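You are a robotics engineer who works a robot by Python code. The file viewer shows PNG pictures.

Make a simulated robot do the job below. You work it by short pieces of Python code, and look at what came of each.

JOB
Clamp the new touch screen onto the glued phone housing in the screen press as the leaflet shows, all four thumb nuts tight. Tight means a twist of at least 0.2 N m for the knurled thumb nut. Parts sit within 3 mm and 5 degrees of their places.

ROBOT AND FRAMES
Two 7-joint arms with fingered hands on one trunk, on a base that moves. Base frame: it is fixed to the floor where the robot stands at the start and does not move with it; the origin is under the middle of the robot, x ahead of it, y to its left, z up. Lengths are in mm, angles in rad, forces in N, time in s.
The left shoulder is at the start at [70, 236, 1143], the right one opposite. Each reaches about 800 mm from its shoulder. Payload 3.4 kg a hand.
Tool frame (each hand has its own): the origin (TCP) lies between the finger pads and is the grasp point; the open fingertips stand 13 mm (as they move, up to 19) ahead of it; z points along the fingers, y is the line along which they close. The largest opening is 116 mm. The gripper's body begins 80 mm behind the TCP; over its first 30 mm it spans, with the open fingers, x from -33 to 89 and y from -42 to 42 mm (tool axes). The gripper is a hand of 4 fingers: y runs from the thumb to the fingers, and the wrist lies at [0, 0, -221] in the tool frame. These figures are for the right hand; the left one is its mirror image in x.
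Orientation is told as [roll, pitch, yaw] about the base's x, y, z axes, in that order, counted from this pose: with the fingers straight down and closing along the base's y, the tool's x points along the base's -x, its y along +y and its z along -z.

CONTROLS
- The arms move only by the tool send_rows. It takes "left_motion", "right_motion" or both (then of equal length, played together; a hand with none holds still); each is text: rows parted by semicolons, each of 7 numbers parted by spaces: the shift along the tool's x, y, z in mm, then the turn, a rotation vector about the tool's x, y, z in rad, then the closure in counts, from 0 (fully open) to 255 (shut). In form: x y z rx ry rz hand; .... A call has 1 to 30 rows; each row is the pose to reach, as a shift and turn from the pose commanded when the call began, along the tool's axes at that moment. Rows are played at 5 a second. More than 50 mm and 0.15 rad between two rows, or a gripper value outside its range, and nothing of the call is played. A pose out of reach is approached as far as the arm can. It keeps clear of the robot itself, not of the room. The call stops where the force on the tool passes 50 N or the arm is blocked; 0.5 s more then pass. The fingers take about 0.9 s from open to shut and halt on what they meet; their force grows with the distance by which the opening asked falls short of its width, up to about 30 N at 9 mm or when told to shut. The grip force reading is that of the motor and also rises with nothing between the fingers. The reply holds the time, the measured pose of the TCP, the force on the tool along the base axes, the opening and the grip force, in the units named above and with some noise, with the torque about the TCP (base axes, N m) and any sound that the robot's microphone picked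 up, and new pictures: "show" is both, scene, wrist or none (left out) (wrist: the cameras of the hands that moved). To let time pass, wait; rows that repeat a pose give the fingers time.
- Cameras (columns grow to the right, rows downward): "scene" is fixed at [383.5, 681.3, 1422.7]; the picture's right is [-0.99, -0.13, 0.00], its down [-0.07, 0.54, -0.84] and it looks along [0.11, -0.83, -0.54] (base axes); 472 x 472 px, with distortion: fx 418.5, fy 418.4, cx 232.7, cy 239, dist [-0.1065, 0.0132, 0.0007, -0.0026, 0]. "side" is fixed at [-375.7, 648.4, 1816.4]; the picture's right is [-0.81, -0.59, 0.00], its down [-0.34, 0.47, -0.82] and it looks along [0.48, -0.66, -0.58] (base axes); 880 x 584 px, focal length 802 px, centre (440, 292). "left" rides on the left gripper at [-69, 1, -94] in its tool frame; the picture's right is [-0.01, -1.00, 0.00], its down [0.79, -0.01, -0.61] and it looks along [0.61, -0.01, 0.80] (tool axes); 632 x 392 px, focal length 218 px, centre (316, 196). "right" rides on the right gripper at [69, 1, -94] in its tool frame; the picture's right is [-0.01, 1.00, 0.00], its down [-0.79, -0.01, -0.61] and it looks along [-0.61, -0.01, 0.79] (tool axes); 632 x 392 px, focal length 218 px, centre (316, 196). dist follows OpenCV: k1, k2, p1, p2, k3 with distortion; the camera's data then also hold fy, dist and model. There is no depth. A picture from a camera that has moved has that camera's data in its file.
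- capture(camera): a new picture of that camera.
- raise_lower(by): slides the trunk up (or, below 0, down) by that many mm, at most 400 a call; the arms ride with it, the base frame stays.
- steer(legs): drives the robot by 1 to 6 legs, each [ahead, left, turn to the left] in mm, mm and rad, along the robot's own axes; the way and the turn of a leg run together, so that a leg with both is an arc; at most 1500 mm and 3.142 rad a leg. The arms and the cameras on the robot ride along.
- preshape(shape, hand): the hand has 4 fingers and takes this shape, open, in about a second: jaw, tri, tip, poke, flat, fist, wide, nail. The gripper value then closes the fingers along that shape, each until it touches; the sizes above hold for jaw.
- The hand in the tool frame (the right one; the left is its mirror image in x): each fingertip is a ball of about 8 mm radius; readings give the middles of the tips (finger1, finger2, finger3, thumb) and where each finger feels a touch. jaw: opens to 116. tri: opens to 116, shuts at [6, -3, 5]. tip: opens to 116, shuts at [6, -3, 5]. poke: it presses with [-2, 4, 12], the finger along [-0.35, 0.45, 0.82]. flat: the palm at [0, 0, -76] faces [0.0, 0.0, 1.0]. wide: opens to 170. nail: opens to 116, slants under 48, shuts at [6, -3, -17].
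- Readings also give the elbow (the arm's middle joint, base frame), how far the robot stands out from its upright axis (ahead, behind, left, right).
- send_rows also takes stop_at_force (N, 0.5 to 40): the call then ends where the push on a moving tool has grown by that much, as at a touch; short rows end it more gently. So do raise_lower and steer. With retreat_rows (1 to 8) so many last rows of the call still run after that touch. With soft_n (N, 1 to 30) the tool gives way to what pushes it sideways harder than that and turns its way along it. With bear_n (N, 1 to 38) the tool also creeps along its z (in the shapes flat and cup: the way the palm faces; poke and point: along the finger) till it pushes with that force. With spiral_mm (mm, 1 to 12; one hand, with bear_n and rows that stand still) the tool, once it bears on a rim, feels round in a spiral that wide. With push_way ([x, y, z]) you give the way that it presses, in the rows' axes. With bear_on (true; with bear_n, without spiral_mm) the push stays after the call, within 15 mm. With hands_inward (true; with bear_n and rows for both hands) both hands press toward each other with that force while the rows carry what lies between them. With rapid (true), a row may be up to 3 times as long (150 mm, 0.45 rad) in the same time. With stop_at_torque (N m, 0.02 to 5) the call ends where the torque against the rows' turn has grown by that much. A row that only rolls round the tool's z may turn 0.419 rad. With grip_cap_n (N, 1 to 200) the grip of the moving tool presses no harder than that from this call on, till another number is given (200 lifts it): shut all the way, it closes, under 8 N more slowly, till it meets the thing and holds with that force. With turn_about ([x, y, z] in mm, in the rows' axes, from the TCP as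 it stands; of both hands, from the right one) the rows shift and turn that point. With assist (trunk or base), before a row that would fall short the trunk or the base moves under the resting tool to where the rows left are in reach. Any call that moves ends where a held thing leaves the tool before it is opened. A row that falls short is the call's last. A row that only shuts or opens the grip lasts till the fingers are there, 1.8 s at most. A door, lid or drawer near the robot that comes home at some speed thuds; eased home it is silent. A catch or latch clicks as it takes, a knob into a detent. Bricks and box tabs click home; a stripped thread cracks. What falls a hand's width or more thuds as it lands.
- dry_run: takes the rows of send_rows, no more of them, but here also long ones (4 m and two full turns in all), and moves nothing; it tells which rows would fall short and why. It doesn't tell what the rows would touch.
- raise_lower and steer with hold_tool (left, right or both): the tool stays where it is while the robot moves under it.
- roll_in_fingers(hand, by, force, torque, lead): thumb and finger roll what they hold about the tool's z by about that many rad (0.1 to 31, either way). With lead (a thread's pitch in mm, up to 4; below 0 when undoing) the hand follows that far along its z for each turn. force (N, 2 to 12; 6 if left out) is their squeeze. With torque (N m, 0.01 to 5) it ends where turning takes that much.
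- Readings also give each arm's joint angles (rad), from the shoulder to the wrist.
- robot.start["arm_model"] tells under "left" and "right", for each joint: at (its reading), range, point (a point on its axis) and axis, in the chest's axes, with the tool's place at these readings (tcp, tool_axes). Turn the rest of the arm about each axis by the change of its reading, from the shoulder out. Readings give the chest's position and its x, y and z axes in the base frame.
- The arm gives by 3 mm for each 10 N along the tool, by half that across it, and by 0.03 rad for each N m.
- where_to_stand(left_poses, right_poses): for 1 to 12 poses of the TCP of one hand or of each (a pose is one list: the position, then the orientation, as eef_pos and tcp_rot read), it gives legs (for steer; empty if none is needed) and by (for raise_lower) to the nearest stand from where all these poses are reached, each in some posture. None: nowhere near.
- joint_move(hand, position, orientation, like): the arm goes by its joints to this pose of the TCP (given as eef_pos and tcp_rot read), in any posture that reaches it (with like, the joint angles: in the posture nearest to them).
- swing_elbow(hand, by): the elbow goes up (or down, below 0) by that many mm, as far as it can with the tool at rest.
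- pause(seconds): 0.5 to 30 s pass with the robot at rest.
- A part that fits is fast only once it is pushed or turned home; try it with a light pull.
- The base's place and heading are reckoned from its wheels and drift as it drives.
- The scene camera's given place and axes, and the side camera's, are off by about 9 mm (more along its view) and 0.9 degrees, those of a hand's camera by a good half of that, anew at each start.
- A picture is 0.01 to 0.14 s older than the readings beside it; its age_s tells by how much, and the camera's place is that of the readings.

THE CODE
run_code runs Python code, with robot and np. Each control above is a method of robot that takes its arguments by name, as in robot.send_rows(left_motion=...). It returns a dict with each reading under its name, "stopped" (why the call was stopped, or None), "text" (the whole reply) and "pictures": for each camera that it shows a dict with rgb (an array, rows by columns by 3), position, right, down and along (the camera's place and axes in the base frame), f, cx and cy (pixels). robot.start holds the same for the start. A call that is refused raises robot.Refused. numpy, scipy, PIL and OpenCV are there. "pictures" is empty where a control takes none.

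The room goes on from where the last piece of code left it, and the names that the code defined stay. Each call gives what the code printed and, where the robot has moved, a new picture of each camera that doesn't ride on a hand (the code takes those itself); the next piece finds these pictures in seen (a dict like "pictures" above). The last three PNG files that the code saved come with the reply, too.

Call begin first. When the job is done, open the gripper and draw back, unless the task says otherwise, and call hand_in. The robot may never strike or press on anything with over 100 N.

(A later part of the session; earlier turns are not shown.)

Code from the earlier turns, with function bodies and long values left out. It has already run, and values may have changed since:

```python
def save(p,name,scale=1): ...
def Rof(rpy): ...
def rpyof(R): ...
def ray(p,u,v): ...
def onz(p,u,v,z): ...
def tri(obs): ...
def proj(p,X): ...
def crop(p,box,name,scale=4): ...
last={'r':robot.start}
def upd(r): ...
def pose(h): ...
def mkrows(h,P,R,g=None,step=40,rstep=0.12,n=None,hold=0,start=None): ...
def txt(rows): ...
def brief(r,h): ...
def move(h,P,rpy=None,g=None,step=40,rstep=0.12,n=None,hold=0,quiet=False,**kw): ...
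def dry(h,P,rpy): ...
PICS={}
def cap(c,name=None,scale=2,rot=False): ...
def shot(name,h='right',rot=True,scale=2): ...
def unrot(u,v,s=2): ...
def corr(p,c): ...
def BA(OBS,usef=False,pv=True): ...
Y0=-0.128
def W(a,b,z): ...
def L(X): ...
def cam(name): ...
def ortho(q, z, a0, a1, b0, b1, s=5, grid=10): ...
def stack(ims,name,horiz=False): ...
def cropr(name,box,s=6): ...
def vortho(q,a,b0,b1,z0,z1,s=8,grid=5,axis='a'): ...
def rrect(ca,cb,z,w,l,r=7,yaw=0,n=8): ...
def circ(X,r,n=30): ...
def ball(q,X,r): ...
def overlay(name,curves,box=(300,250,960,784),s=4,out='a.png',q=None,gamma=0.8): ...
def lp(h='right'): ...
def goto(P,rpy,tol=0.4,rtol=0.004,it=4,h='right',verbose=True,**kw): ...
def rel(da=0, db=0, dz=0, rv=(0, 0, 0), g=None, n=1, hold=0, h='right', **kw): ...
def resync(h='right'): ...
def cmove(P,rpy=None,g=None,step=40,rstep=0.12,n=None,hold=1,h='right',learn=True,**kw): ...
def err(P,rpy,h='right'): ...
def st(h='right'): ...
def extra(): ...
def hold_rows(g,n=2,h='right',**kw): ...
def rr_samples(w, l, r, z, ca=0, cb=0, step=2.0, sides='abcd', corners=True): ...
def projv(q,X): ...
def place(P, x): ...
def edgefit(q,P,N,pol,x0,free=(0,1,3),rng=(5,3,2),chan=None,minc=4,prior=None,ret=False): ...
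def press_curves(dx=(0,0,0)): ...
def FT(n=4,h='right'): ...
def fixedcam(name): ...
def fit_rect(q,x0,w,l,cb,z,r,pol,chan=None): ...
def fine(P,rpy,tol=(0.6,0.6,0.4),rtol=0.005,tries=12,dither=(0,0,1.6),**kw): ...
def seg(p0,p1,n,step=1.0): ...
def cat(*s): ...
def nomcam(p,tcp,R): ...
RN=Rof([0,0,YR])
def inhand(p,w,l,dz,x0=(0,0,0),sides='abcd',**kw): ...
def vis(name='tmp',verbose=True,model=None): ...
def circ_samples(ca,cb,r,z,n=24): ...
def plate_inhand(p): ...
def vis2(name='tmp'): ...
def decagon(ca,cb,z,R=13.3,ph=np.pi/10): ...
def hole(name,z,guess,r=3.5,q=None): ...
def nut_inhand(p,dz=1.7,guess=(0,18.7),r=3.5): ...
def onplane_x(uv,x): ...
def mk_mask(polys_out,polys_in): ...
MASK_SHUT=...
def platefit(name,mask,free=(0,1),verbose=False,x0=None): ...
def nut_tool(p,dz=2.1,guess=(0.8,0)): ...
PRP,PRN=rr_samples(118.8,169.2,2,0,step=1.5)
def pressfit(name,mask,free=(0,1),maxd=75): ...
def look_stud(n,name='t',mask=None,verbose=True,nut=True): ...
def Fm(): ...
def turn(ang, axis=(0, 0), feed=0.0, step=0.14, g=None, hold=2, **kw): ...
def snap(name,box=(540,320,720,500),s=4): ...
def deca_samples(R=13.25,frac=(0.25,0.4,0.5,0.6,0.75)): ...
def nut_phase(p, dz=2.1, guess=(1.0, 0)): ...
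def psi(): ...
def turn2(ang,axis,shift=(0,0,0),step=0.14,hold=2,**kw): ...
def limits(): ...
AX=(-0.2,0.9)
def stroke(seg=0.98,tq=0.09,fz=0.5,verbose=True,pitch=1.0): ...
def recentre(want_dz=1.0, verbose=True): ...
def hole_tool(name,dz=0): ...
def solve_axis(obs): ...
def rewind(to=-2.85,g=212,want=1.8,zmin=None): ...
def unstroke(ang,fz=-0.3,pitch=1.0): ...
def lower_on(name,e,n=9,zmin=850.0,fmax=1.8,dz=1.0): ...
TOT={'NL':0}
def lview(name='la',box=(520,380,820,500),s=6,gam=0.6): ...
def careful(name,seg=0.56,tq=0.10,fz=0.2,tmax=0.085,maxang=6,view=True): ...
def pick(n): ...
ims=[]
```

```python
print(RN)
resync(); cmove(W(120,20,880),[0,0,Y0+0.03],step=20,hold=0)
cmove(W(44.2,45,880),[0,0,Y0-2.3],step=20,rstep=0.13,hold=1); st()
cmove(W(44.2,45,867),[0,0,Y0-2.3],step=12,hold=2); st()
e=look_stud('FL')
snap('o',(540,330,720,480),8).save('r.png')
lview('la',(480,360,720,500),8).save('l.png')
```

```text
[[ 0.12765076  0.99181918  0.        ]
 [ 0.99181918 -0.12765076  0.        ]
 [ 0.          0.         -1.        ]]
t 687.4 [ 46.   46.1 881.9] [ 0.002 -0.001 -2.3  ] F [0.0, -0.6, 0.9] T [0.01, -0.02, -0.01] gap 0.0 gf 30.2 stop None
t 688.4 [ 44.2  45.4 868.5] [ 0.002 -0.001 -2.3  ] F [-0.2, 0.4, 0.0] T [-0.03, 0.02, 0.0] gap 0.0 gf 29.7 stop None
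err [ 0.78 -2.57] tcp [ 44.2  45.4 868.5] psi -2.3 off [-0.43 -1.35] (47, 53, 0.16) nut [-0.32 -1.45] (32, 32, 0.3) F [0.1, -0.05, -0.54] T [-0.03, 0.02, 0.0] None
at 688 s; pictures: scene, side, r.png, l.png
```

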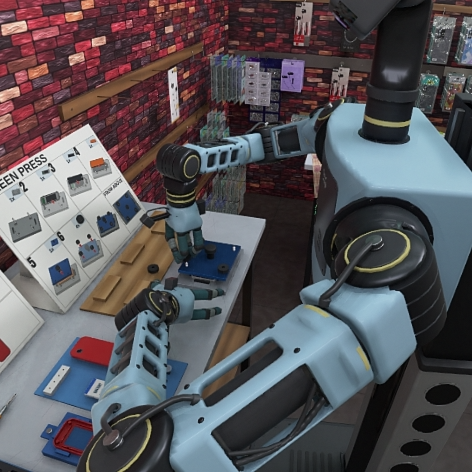

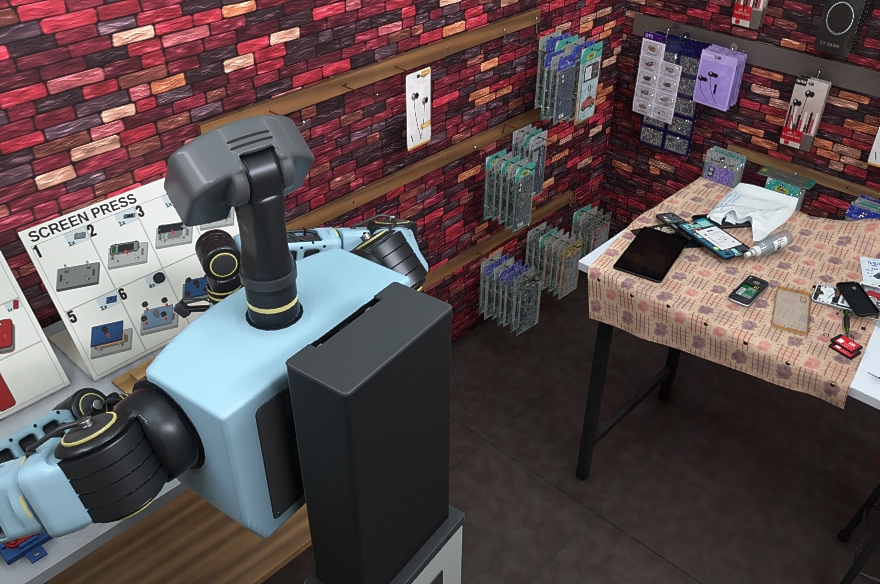

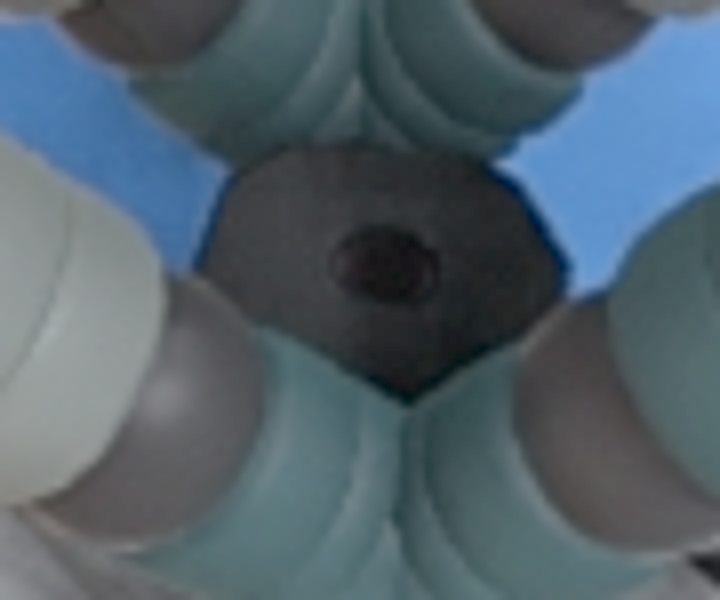

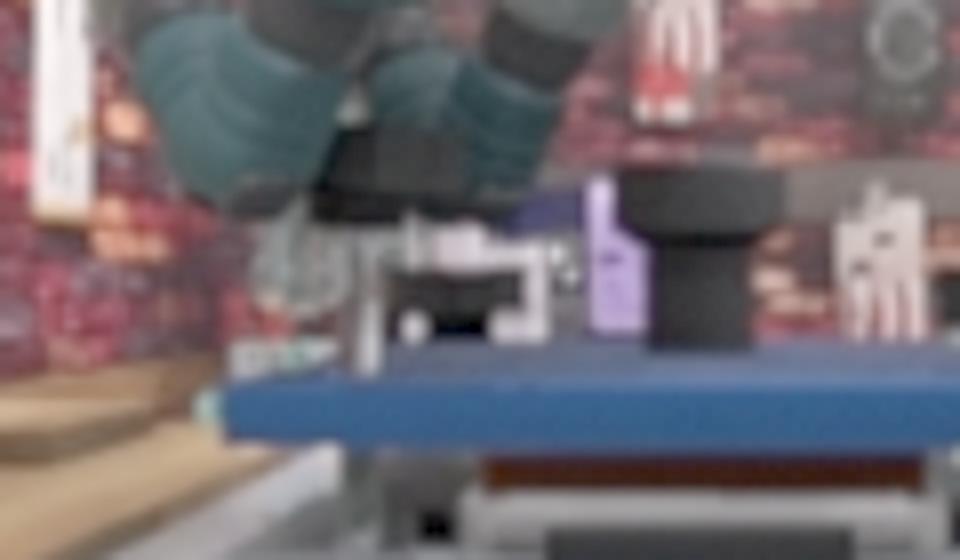

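```python
rel(0.9*e[0],0.9*e[1],-4,hold=2); e=look_stud('FL')
rel(0.8*e[0],0.8*e[1],-2,hold=2); e=look_stud('FL')
rel(0.7*e[0],0.7*e[1],-1.5,hold=2); e=look_stud('FL')
x,s=pressfit('t',MASK_SHUT); x2,s2=pressfit('t',MASK_SHUT,free=(0,1,3),maxd=120); print(x,s,x2,s2)
overlay('t',[place(PRP,x)],box=(380,300,880,680),s=3,q=fixedcam('t'),out='a.png')
lview('la',(480,360,720,500),8).save('l.png')
```

```text
err [-0.31 -1.05] tcp [ 45.7  44.5 864.4] psi -2.3 off [ 0.06 -0.75] (45, 50, 0.13) nut [-0.27 -1.4 ] (32, 32, 0.21) F [0.12, -0.24, -0.16] T [0.03, -0.03, 0.0] None
err [-0.46 -0.23] tcp [ 44.2  44.  863.3] psi -2.3 off [-1.46 -0.52] (46, 50, 0.07) nut [-0.32 -1.29] (32, 32, 0.15) F [0.04, -0.23, -0.2] T [0.0, 0.02, -0.01] None
err [-0.02  1.  ] tcp [ 45.2  42.5 861.2] psi -2.3 off [-0.06 -0.75] (46, 51, 0.13) nut [-0.33 -1.32] (32, 32, 0.2) F [-0.18, 0.09, -0.59] T [0.0, 0.0, 0.0] None
[ -0.06023974  -0.75126118 810.7          0.           0.           0.        ] (46, 51, 0.13) [ -0.02194901  -0.76658699 810.7          0.00053808   0.           0.        ] (76, 81, 0.1)
at 691 s; pictures: scene, side, a.png, l.png
```

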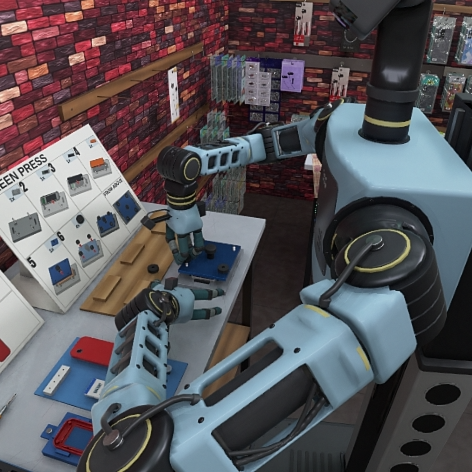

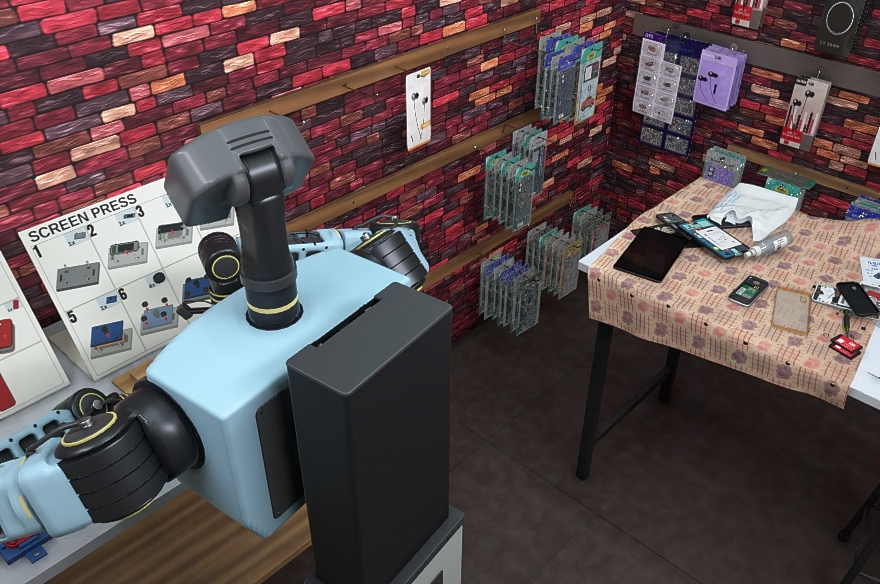

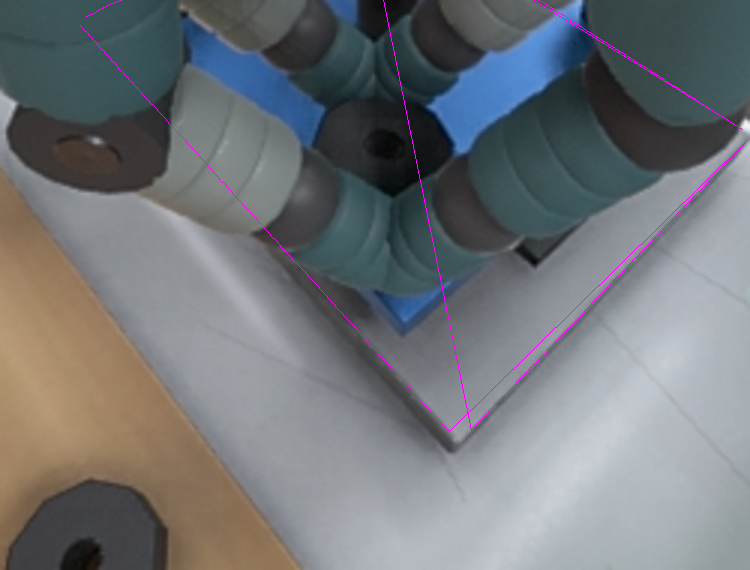

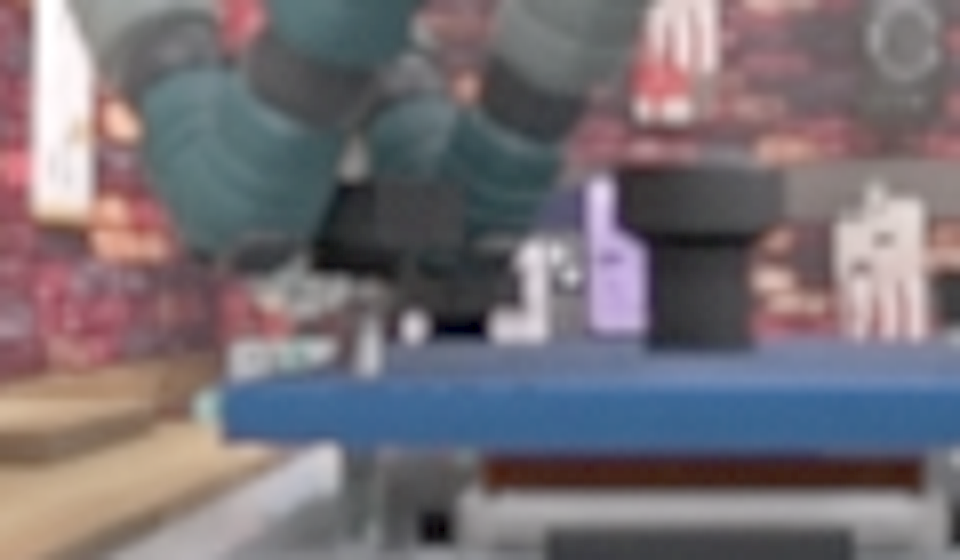

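```python
def lower_on(name,e,n=14,zmin=850.0,fmax=1.6,dz=1.0):
    for i in range(n):
        F=Fm(); z=lp()[0][2]; k=0.6 if z>857 else 0.0
        d=dz
        if 857<z<860.3 and np.linalg.norm(e)>0.8: d=0.25
        rel(k*e[0]+0.15*F[0]*(abs(F[0])>0.6),k*e[1]+0.15*F[1]*(abs(F[1])>0.6),-d,hold=3); e=look_stud(name)
        if Fm()[2]>fmax or lp()[0][2]<zmin: break
    return e
e=lower_on('FL',e)
lview('la',(480,360,840,500),6).save('l.png')
```

```text
err [-0.22  0.33] tcp [ 45.1  43.  861.1] psi -2.3 off [-0.35 -1.  ] (46, 50, 0.12) nut [-0.33 -1.22] (32, 32, 0.12) F [-0.21, 0.01, -0.17] T [-0.02, -0.03, -0.02] None
err [ 0.39 -0.14] tcp [ 44.6  44.1 858.4] psi -2.3 off [-0.27 -0.44] (47, 49, 0.12) nut [-0.47 -1.28] (32, 32, 0.2) F [-0.18, 0.1, 0.15] T [0.01, 0.04, 0.01] None
err [0.05 0.48] tcp [ 44.5  44.3 858.3] psi -2.3 off [-0.69  0.45] (45, 49, 0.1) nut [-0.43 -1.22] (32, 32, 0.25) F [0.25, 0.51, 0.05] T [0.01, 0.0, -0.02] None
err [0.54 0.06] tcp [ 44.4  44.1 856.5] psi -2.3 off [-0.27 -0.24] (45, 49, 0.08) nut [-0.5  -1.18] (32, 32, 0.22) F [-0.26, 0.16, -0.15] T [-0.01, 0.03, 0.02] None
err [0.19 0.27] tcp [ 44.8  43.3 854.5] psi -2.3 off [-0.24 -0.82] (45, 48, 0.08) nut [-0.45 -1.26] (32, 32, 0.29) F [-0.32, -0.56, 0.05] T [0.0, 0.02, -0.04] None
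err [-0.3  -0.13] tcp [ 44.7  44.  855.9] psi -2.3 off [-0.8  -0.65] (46, 48, 0.12) nut [-0.47 -1.09] (32, 32, 0.16) F [-0.2, -0.65, 0.15] T [-0.01, 0.0, 0.02] None
err [0.25 0.29] tcp [ 43.8  43.3 853.4] psi -2.3 off [-1.09 -0.8 ] (47, 48, 0.13) nut [-0.42 -1.12] (32, 32, 0.23) F [-0.38, -0.1, 0.0] T [0.02, -0.02, 0.01] None
err [-0.25  0.35] tcp [ 45.7  43.1 852.8] psi -2.3 off [-0.02 -0.77] (47, 47, 0.08) nut [-0.43 -1.47] (32, 32, 0.61) F [-1.32, 0.22, 0.41] T [-0.01, 0.03, 0.04] None
err [-0.16  0.56] tcp [ 45.5  43.3 852.4] psi -2.3 off [-0.01 -0.87] (46, 47, 0.1) nut [-0.94 -1.06] (32, 32, 0.35) F [-0.6, -1.14, 2.83] T [0.0, 0.03, 0.02] None
at 699 s; pictures: scene, side, l.png
```

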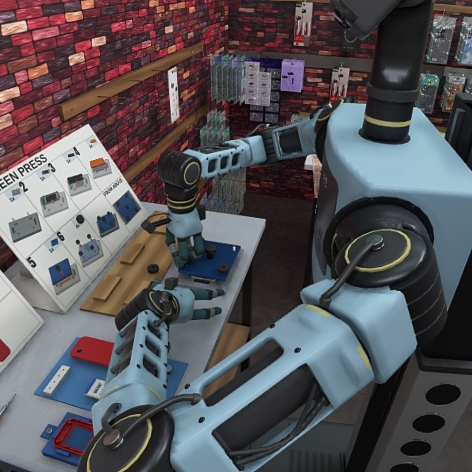

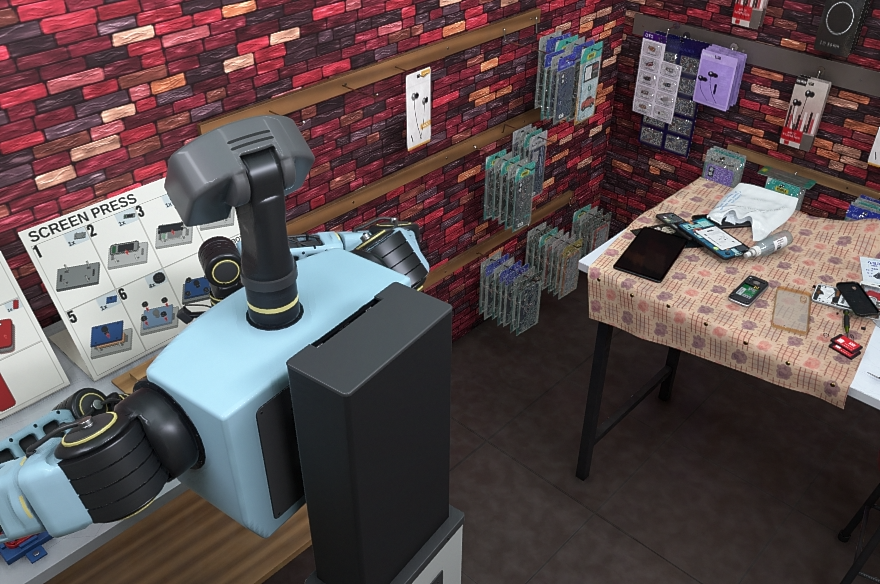

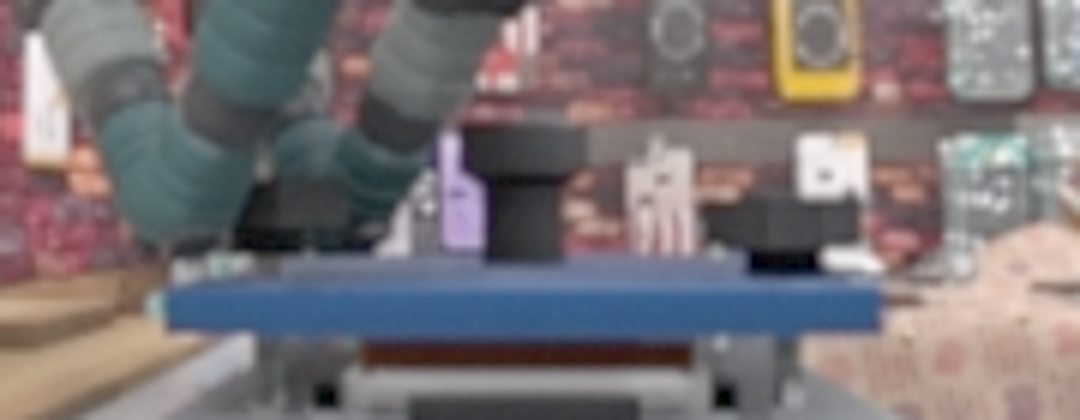

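```python
TOT['FL']=0; AX0=AX; print(AX0,last['r']['right_joint angles'])
AX=(-0.3,-1.2)
t,s=stroke(seg=0.55,tq=0.12,fz=1.5); TOT['FL']+=t; print(TOT,s)
AX=AX0
ims=[lview()]
x=rewind(want=1.8); b0=snap('o')
hold_rows(255,4); snap('o'); print('grip',hole_tool('o',dz=2.1)[0].round(2),Fm().round(1),last['r']['right_grasp_force'],last['r']['right_fingertips'])
t,s=stroke(seg=0.98,tq=0.12,fz=0.5); TOT['FL']+=t; print(TOT,s)
ims.append(lview()); stack(ims,'l.png'); stack([b0,snap('o')],'r.png',True)
```

```text
(-0.2, 0.9) [0.813, 0.897, -1.018, 2.126, 1.148, -1.733, 1.92]
  psi -2.85 [ 44.   43.3 852.3] [ 0.4  0.8 -0.2] [-0.03, 0.01, 0.01] (np.float64(0.24), np.float64(1.01), array([-1.45,  1.42])) None
  psi -3.24 [ 43.5  43.2 852. ] [-0.3  0.1  1.1] [-0.02, 0.01, 0.05] (np.float64(0.12), np.float64(0.89), array([-1.27,  1.18])) None
{'NL': np.float64(24.736741228718337), 'FL': np.float64(0.9431853071795864)} False
rewind: offset [0.38 2.05 0.94] res 0.38 [ 43.6  43.2 851.5] [-0.  -0.4  0.5]
grip [-0.88  0.59] [-0.4  0.3  0. ] 20.8 [[19.0, 4.4, 3.5], [-18.6, 2.4, 2.1], [-18.6, -3.4, 4.3], [19.1, -1.9, 3.7]]
  psi 1.46 [ 44.5  44.1 851.7] [-1.2  2.   0. ] [0.02, -0.01, 0.01] (np.float64(0.22), np.float64(0.91), array([1.01, 0.99])) None
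  psi 0.48 [ 43.7  44.1 851.3] [-0.4  1.  -0.4] [0.04, -0.02, 0.04] (np.float64(0.2), np.float64(1.0), array([1.23, 1.21])) None
  psi -0.50 [ 43.1  42.5 852.4] [ 0.5 -1.   0.3] [-0.02, 0.01, 0.04] (np.float64(0.26), np.float64(0.56), array([0.29, 1.23])) None
  psi -1.47 [ 42.6  42.9 852.3] [ 1.2 -1.2 -0. ] [-0.01, 0.02, 0.03] (np.float64(0.28), np.float64(0.66), array([0.47, 1.11])) None
  psi -2.46 [ 43.   44.4 852. ] [ 1.6 -1.1 -0. ] [-0.02, -0.04, 0.0] (np.float64(0.2), np.float64(0.86), array([1.11, 1.08])) None
  psi -3.23 [ 43.5  44.6 851. ] [ 0.1 -1.   0.2] [-0.02, 0.01, 0.05] (np.float64(0.22), np.float64(0.91), array([1.11, 1.02])) None
{'NL': np.float64(24.736741228718337), 'FL': np.float64(6.612370614359172)} False
at 728 s; pictures: scene, side, l.png, r.png
```

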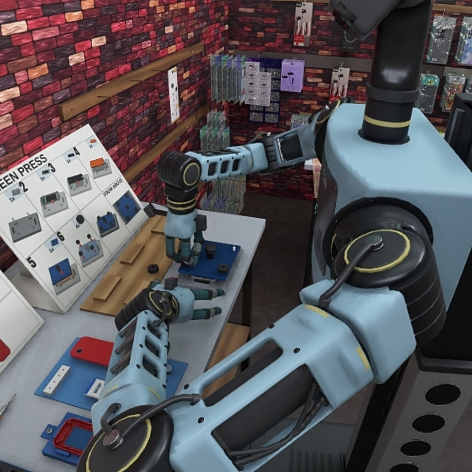

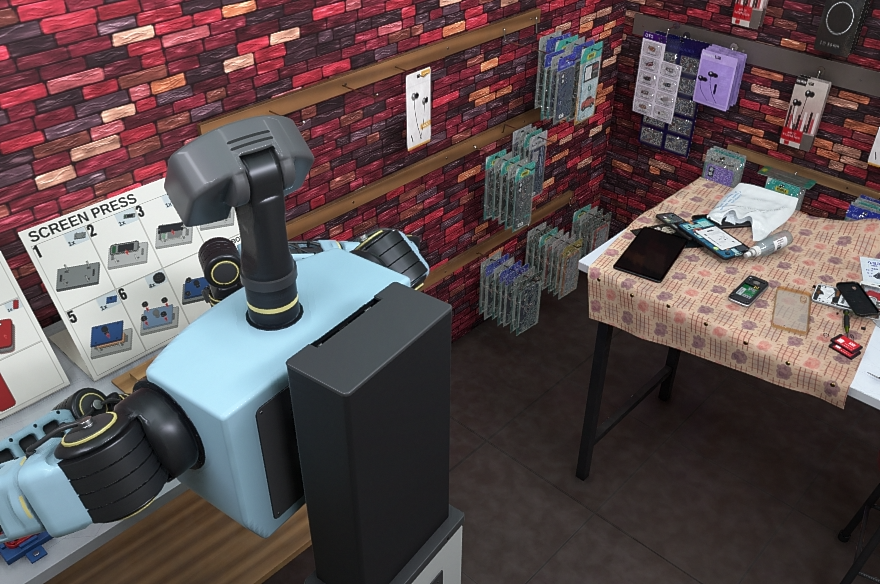

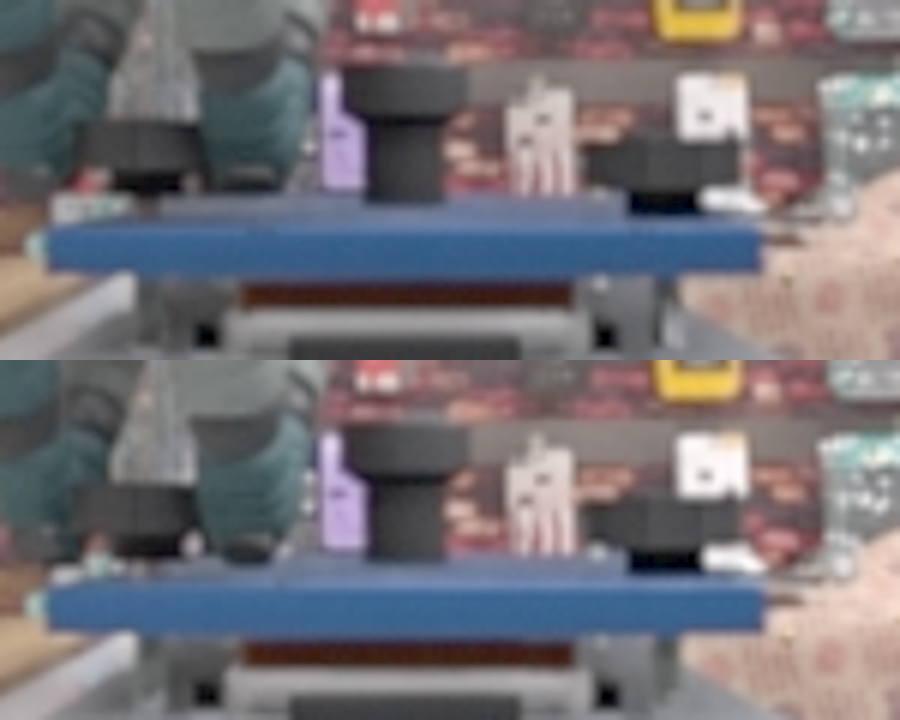

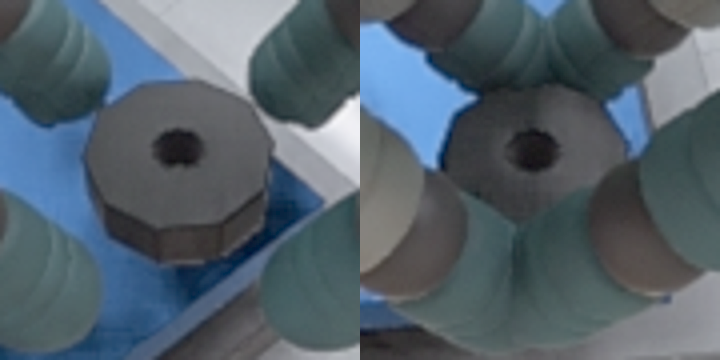

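```python
def cycle(name,want=1.9,tq=0.11,fz=0.3):
    x=rewind(want=want)
    hold_rows(255,4); snap('o'); print('grip',hole_tool('o',dz=2.1)[0].round(2),Fm().round(1),last['r']['right_grasp_force'],last['r']['right_fingertips'])
    t,s=stroke(seg=0.98,tq=tq,fz=fz); TOT[name]+=t; print(TOT,s); return s
ims=[]
for k in range(2):
    s=cycle('FL'); ims.append(lview())
    if s: break
stack(ims,'l.png')
```

```text
rewind: offset [ 0.16 -0.11  2.35] res 0.66 [ 42.1  44.9 852.4] [0.5 0.5 0.3]
grip [-1.45  0.62] [-0.6 -0.1  0.1] 21.1 [[18.6, 6.5, 3.9], [-19.0, 3.9, 3.2], [-18.8, -5.0, 4.2], [18.5, -2.6, 2.8]]
  psi 1.46 [ 45.3  43.8 849.4] [-0.6  1.5  0.2] [-0.03, -0.01, 0.01] (np.float64(0.28), np.float64(1.47), array([0.93, 0.34])) None
  psi 0.48 [ 44.4  43.2 850. ] [ 1.8 -1.2 -0.1] [0.0, 0.02, 0.03] (np.float64(0.34), np.float64(1.25), array([1.91, 0.6 ])) None
  psi -0.50 [ 42.8  42.6 850.8] [-1.3 -3.1 -0.2] [0.0, -0.03, 0.0] (np.float64(0.4), np.float64(0.9), array([0.93, 0.75])) None
  psi -1.48 [ 42.5  44.8 850.4] [-3.2 -2.3  0.5] [-0.01, -0.03, 0.04] (np.float64(0.4), np.float64(1.01), array([1.21, 0.57])) None
  psi -2.46 [ 42.7  44.7 849.5] [-0.1  3.  -0.3] [-0.02, -0.02, 0.06] (np.float64(0.42), np.float64(1.24), array([1.63, 0.48])) None
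  psi -3.24 [ 44.   45.3 849.5] [-0.5  3.1  0.1] [0.01, -0.01, 0.02] (np.float64(0.42), np.float64(1.35), array([1.65, 0.43])) None
{'NL': np.float64(24.736741228718337), 'FL': np.float64(12.292555921538758)} False
rewind: offset [ 0.23 -0.29  1.68] res 0.32 [ 43.7  44.4 851.9] [-0.7  0.  -0.8]
grip [-0.27  0.93] [-0.3 -0.1  0.1] 21.1 [[18.7, 5.1, 5.1], [-20.2, 3.2, 3.0], [-19.0, -3.2, 4.2], [18.6, -1.4, 2.6]]
  psi 1.46 [ 42.8  43.9 849.1] [0.3 1.8 1.2] [0.02, -0.02, 0.03] (np.float64(0.38), np.float64(1.49), array([0.8, 1.2])) None
  psi 0.48 [ 43.6  43.3 849.7] [-0.3  1.3  0.8] [0.03, -0.01, 0.03] (np.float64(0.36), np.float64(1.16), array([1.38, 1.34])) None
  psi -0.50 [ 42.7  44.  850.1] [-0.1  1.5  1.7] [0.03, -0.03, 0.04] (np.float64(0.4), np.float64(1.01), array([0.63, 1.37])) None
  psi -1.47 [ 42.8  43.7 850. ] [0.4 1.3 1.9] [0.01, -0.03, 0.03] (np.float64(0.38), np.float64(1.01), array([0.67, 1.16])) None
  psi -2.46 [ 43.   45.1 847.9] [-2.8  0.6  0.8] [0.0, 0.02, 0.04] (np.float64(0.32), np.float64(1.18), array([0.55, 1.03])) None
  psi -3.24 [ 43.5  45.4 847.8] [-3.2  0.9  0.5] [-0.04, 0.03, 0.03] (np.float64(0.36), np.float64(1.1), array([0.94, 0.8 ])) None
{'NL': np.float64(24.736741228718337), 'FL': np.float64(17.971741228718344)} False
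at 779 s; pictures: scene, side, l.png
```

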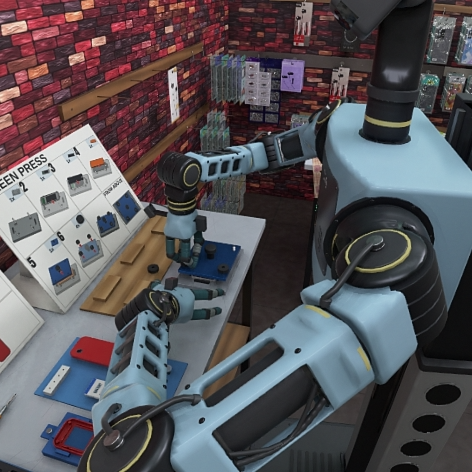

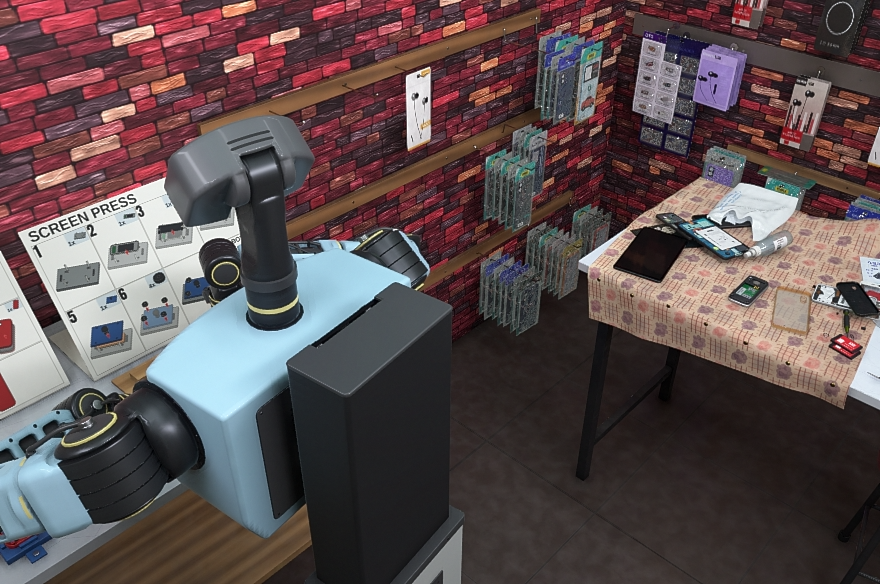

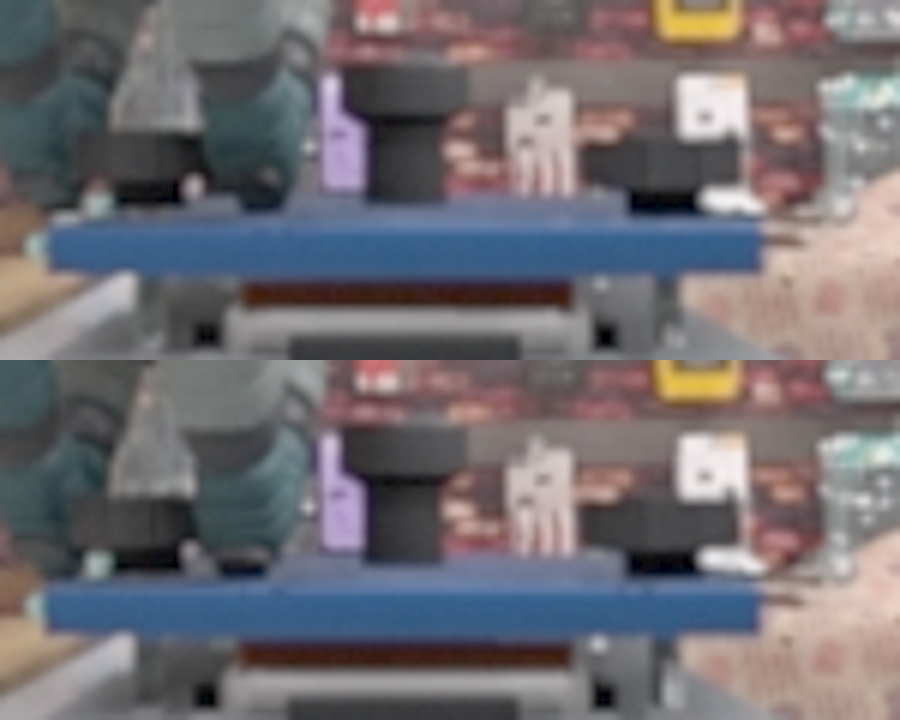

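```python
def tz(n=3):
    return float(np.mean([upd(robot.pause(seconds=0.5))['right_torque'][2] for _ in range(n)]))
def careful(name,seg=0.56,tq=0.10,fz=0.2,tmax=0.065,maxang=6,view=True):
    tot=0; ims=[]
    while tot<maxang-0.05:
        room=2.85-last['r']['right_joint angles'][6]
        if room<0.15: break
        a=min(seg,room,maxang-tot); F=Fm(); p0=psi()
        r=turn2(a,AX,(0.11*F[0],0.11*F[1],0.15*(F[2]-fz)-a/2/np.pi),step=0.1,hold=2,stop_at_torque=tq); d=p0-psi(); tot+=d; TOT[name]=TOT.get(name,0)+d
        T=(r['right_torque'][2]+2*tz(2))/3
        if T>tmax-0.015: T=(3*T+4*tz(4))/7
        snap('t'); print('  tot %.2f psi %.2f'%(TOT[name],psi()),lp()[0],Fm().round(1),'Tz %.3f'%T,nut_phase(PICS['t'],dz=0),r['stopped'])
        if view: ims.append(lview(s=4))
        if r['stopped'] or T>tmax: return True,ims
    return False,ims
rel(0,0,1.0,hold=0)
x=rewind(want=2.2)
hold_rows(255,5); snap('o'); print('grip',hole_tool('o',dz=2.1)[0].round(2),Fm().round(1),last['r']['right_grasp_force'],last['r']['right_fingertips'])
s,ims=careful('FL',seg=0.63)
stack(ims[-4:],'l.png')
```

```text
rewind: offset [-0.46  0.52  2.26] res 0.88 [ 44.2  44.6 850.6] [ 0.4  0.5 -0.4]
grip [-0.52  1.1 ] [ 0.1 -0.   0.1] 21.0 [[19.2, 7.0, 4.1], [-18.7, 4.9, 2.5], [-18.7, -5.1, 4.5], [18.8, -2.5, 2.9]]
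  tot 18.60 psi 1.82 [ 44.3  45.1 849.6] [ 0.9 -1.  -1.4] Tz 0.023 (np.float64(0.52), np.float64(0.78), array([0.89, 1.41])) None
  tot 19.23 psi 1.19 [ 44.6  43.1 849.2] [-0.2  1.6  0.1] Tz 0.027 (np.float64(0.58), np.float64(0.92), array([1.12, 1.36])) None
  tot 19.86 psi 0.56 [ 44.3  42.7 849.2] [ 0.2  1.1 -0.1] Tz 0.013 (np.float64(0.5), np.float64(0.8), array([1.21, 1.65])) None
  tot 20.49 psi -0.08 [ 44.1  43.8 850.2] [-0.7  1.6 -3.3] Tz 0.043 (np.float64(0.56), np.float64(0.24), array([ 0.96, -0.14])) None
  tot 21.12 psi -0.70 [ 43.7  44.2 849.9] [ 0.6 -1.9  0. ] Tz 0.039 (np.float64(0.48), np.float64(1.19), array([0.24, 1.81])) None
  tot 21.76 psi -1.34 [ 43.6  43.3 850.2] [ 2.6 -3.9 -0.3] Tz 0.017 (np.float64(0.44), np.float64(0.88), array([0.67, 1.37])) None
  tot 22.38 psi -1.96 [ 43.7  43.5 850.4] [ 1.2 -0.9 -0. ] Tz 0.043 (np.float64(0.5), np.float64(0.74), array([0.76, 1.54])) None
  tot 23.02 psi -2.60 [ 43.7  43.4 848.7] [-2.9 -0.5 -0.1] Tz 0.040 (np.float64(0.46), np.float64(0.77), array([0.25, 1.53])) None
  tot 23.64 psi -3.23 [ 43.9  43.7 848.6] [-3.6 -1.   0. ] Tz 0.061 (np.float64(0.58), np.float64(0.89), array([0.69, 1.24])) None
at 824 s; pictures: scene, side, l.png
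```

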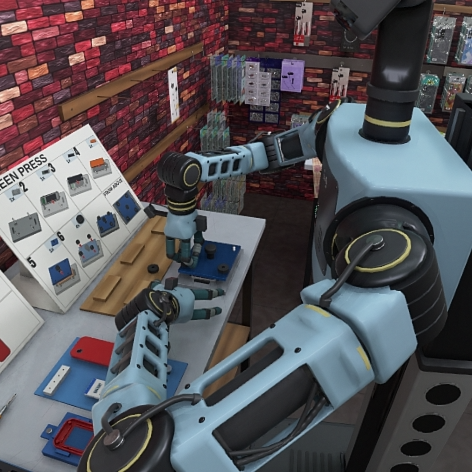

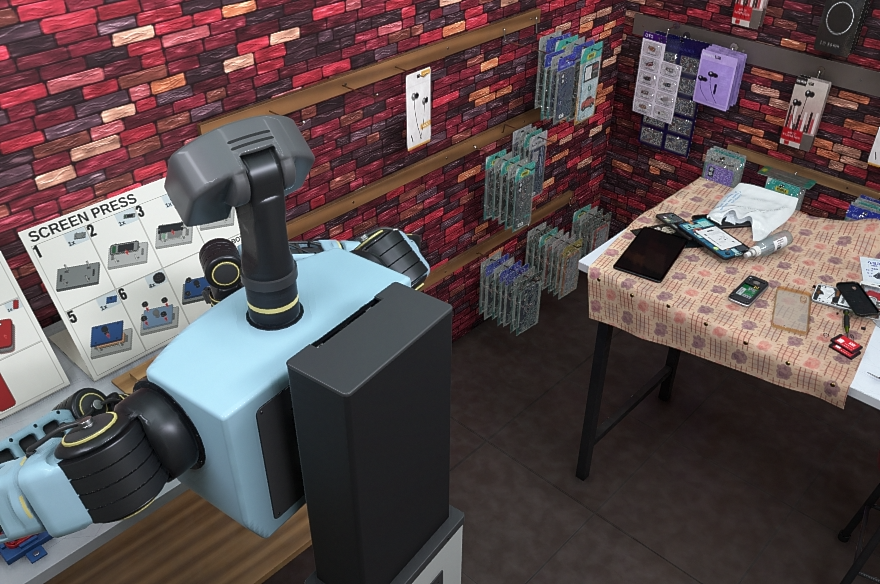

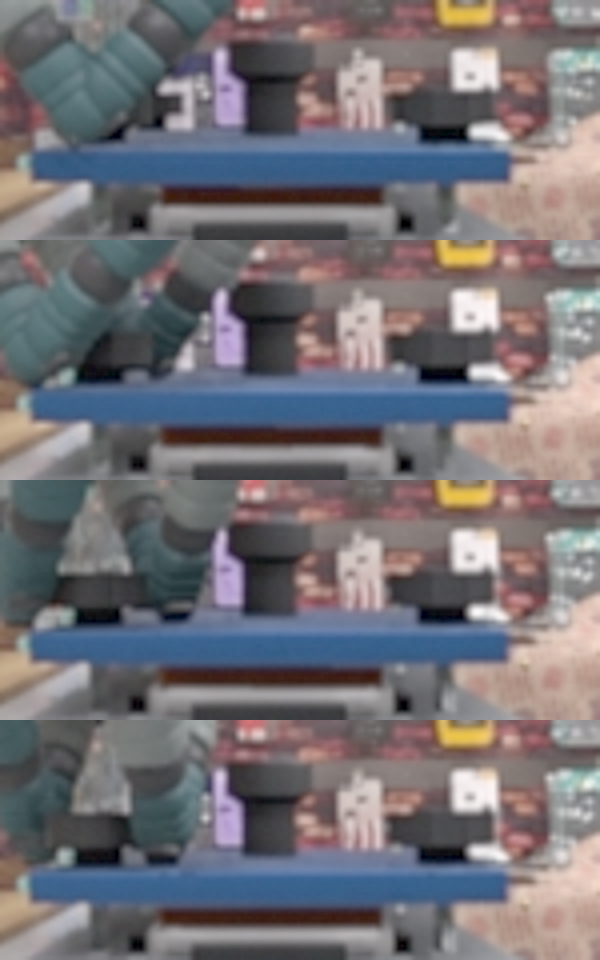

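```python
F=Fm(); rel(0.15*F[0],0.15*F[1],0,hold=0)
hold_rows(212,3); print(last['r']['right_fingertips'],last['r'].get('right_touch'))
rel(0,0,42,n=4,hold=0); st()
turn2(-(0.03-psi()),(0,0),step=0.147,hold=0); st()
resync(); cmove(W(124,52.5,890),[0,0,Y0+0.03],g=215,step=30,hold=0)
cmove(W(124,52.5,845),[0,0,Y0+0.03],step=20,hold=2); st()
p=shot('n23'); n1,s=hole('n23',818.7,(124.2,53.3)); print(n1,s)
```

```text
[[19.1, 18.2, 5.3], [-18.5, 18.1, 4.3], [-19.6, -18.0, 4.3], [17.9, -17.3, 5.2]] [None, [-17.4, 18.3, 14.3], None, None]
t 828.0 [ 42.9  45.7 890.4] [-0.006 -0.002  3.058] F [0.4, -0.5, -0.2] T [0.01, 0.02, 0.02] gap 19.6 gf 0.1 stop None
t 833.2 [ 42.9  46.  890.8] [0.003 0.001 0.03 ] F [0.3, 1.0, -0.3] T [0.0, -0.03, -0.01] gap 19.6 gf 0.1 stop None
t 835.6 [124.   51.3 844.2] [-0.004 -0.004  0.029] F [0.3, 0.1, 0.1] T [0.0, 0.01, -0.01] gap 18.7 gf 0.1 stop None
[124.21430599  53.75489585] (32, 32, 0.18)
at 836 s; pictures: scene, side, n23.png
```

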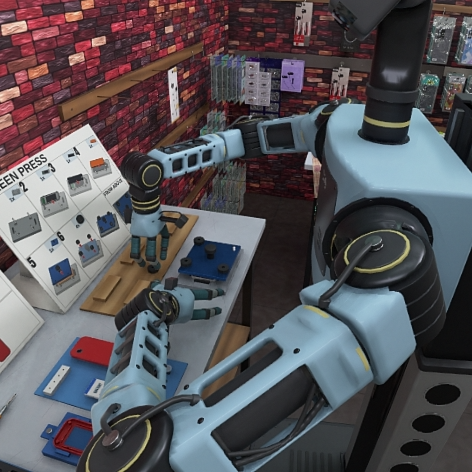

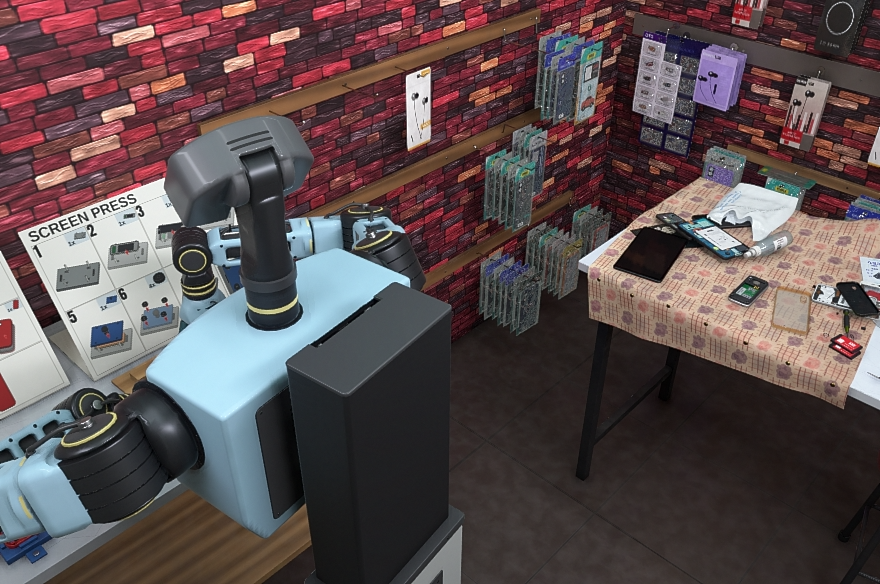

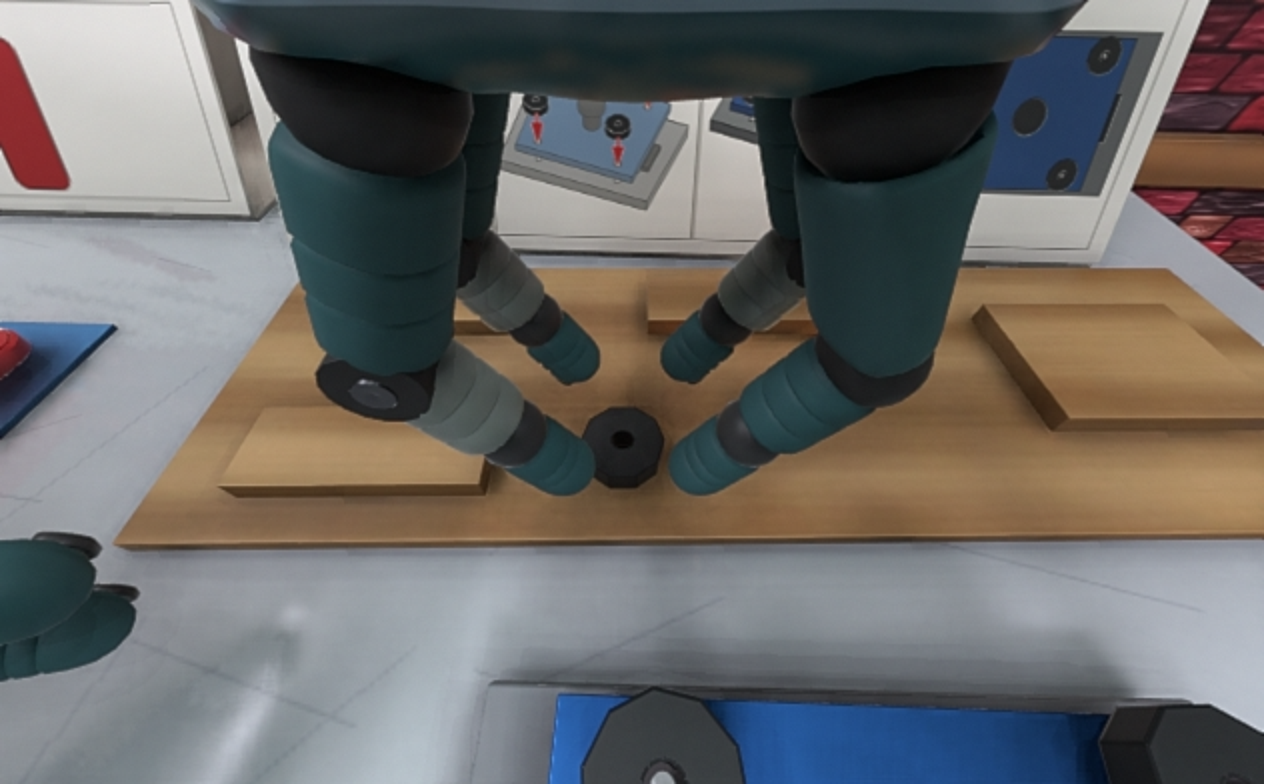

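```python
T=np.array([n1[0]-0.1,n1[1]-0.9])
cmove(W(T[0],T[1],829),[0,0,Y0+0.03],step=8,hold=1,stop_at_force=3); st()
r=cmove(W(T[0],T[1],821.6),[0,0,Y0+0.03],step=4,hold=2,stop_at_force=3); st()
a0=snap('o'); h=hole_tool('o',dz=2.1)[0]; print('open',h,Fm(),last['r'].get('right_touch'))
a0.save('r.png')
```

```text
t 837.2 [123.7  51.7 827.9] [-0.004 -0.004  0.029] F [-1.1, 0.2, -0.2] T [0.0, 0.01, -0.02] gap 18.7 gf 0.1 stop None
t 838.2 [126.1  53.  822.2] [ 0.003 -0.002  0.028] F [0.5, 0.5, 0.2] T [0.02, 0.02, 0.02] gap 18.7 gf 0.1 stop None
open [1.67365895 0.78527728] [-0.15161976  0.08131081  0.42      ] None
at 838 s; pictures: scene, side, r.png
```

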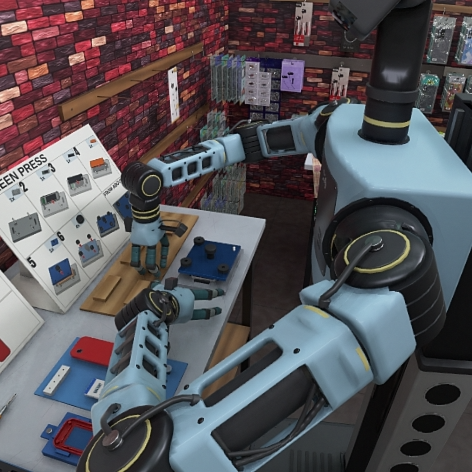

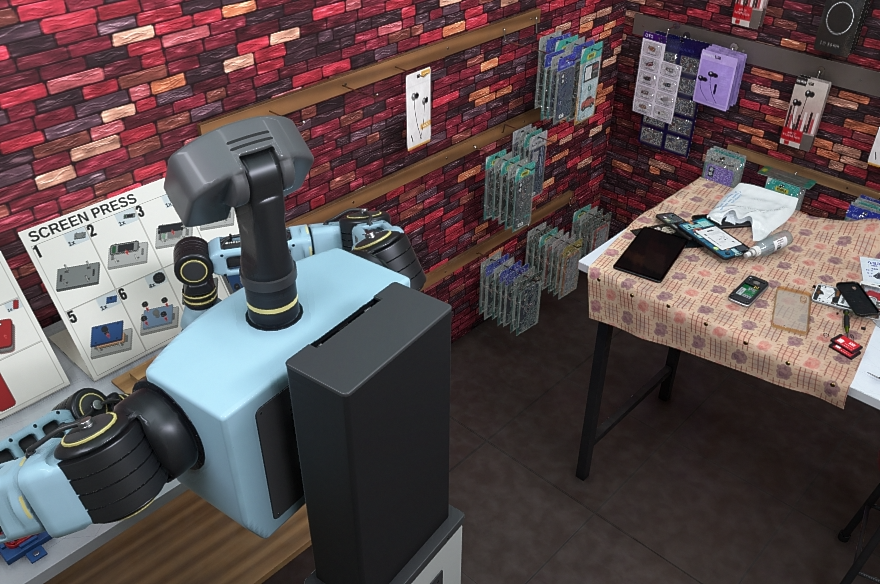

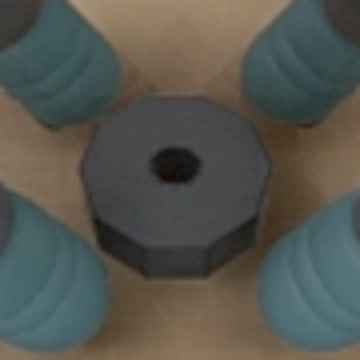

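```python
rel(-1.3,0,-0.7,hold=3); a0=snap('o'); h=hole_tool('o',dz=2.1)[0]; print('open',lp()[0],h,Fm(),last['r'].get('right_touch'))
for k in range(3):
    if h[0]>0.2 and not last['r'].get('right_touch') and Fm()[2]<1:
        rel(-0.3*h[0],0.6*(h[1]-0.9),-0.5,hold=3); a0=snap('o'); h=hole_tool('o',dz=2.1)[0]; print('open',lp()[0],h,Fm(),last['r'].get('right_touch'))
if abs(h[0])<1.5 and abs(h[1]-0.9)<1.5:
    hold_rows(255,5,grip_cap_n=200); st(); a1=snap('o'); print(hole_tool('o',dz=2.1),Fm())
    rel(0,0,16,n=3,hold=1); st(); a2=snap('o'); print(nut_tool(PICS['o']),Fm(),last['r']['right_fingertips'])
    stack([a0,a1,a2],'r.png',True)
else: a0.save('r.png')
```

```text
open [123.8  52.9 821.4] [-0.85447221  1.03549141] [-0.11263576 -0.06490905  0.61      ] [None, None, None, [21.3, -17.6, 14.2]]
t 841.4 [123.7  53.1 821.3] [ 0.003 -0.002  0.028] F [-0.3, 0.6, -0.4] T [0.0, -0.01, -0.02] gap 0.0 gf 24.2 stop None
(array([-0.2561068 ,  1.14140978]), (32, 32, 0.4)) [ 0.10998172 -0.22782454  0.93      ]
t 842.5 [121.9  53.9 836.8] [ 0.005 -0.004  0.028] F [-0.3, 0.4, -0.7] T [-0.01, 0.01, -0.01] gap 0.0 gf 30.2 stop None
(array([-0.42231623,  1.03419234]), (32, 32, 0.17)) [-0.34860606  0.35843244 -0.7       ] [[19.1, 4.3, 5.0], [-18.6, 2.6, 3.7], [-19.0, -1.9, 2.0], [20.0, -0.8, 1.6]]
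at 842 s; pictures: scene, side, r.png
```

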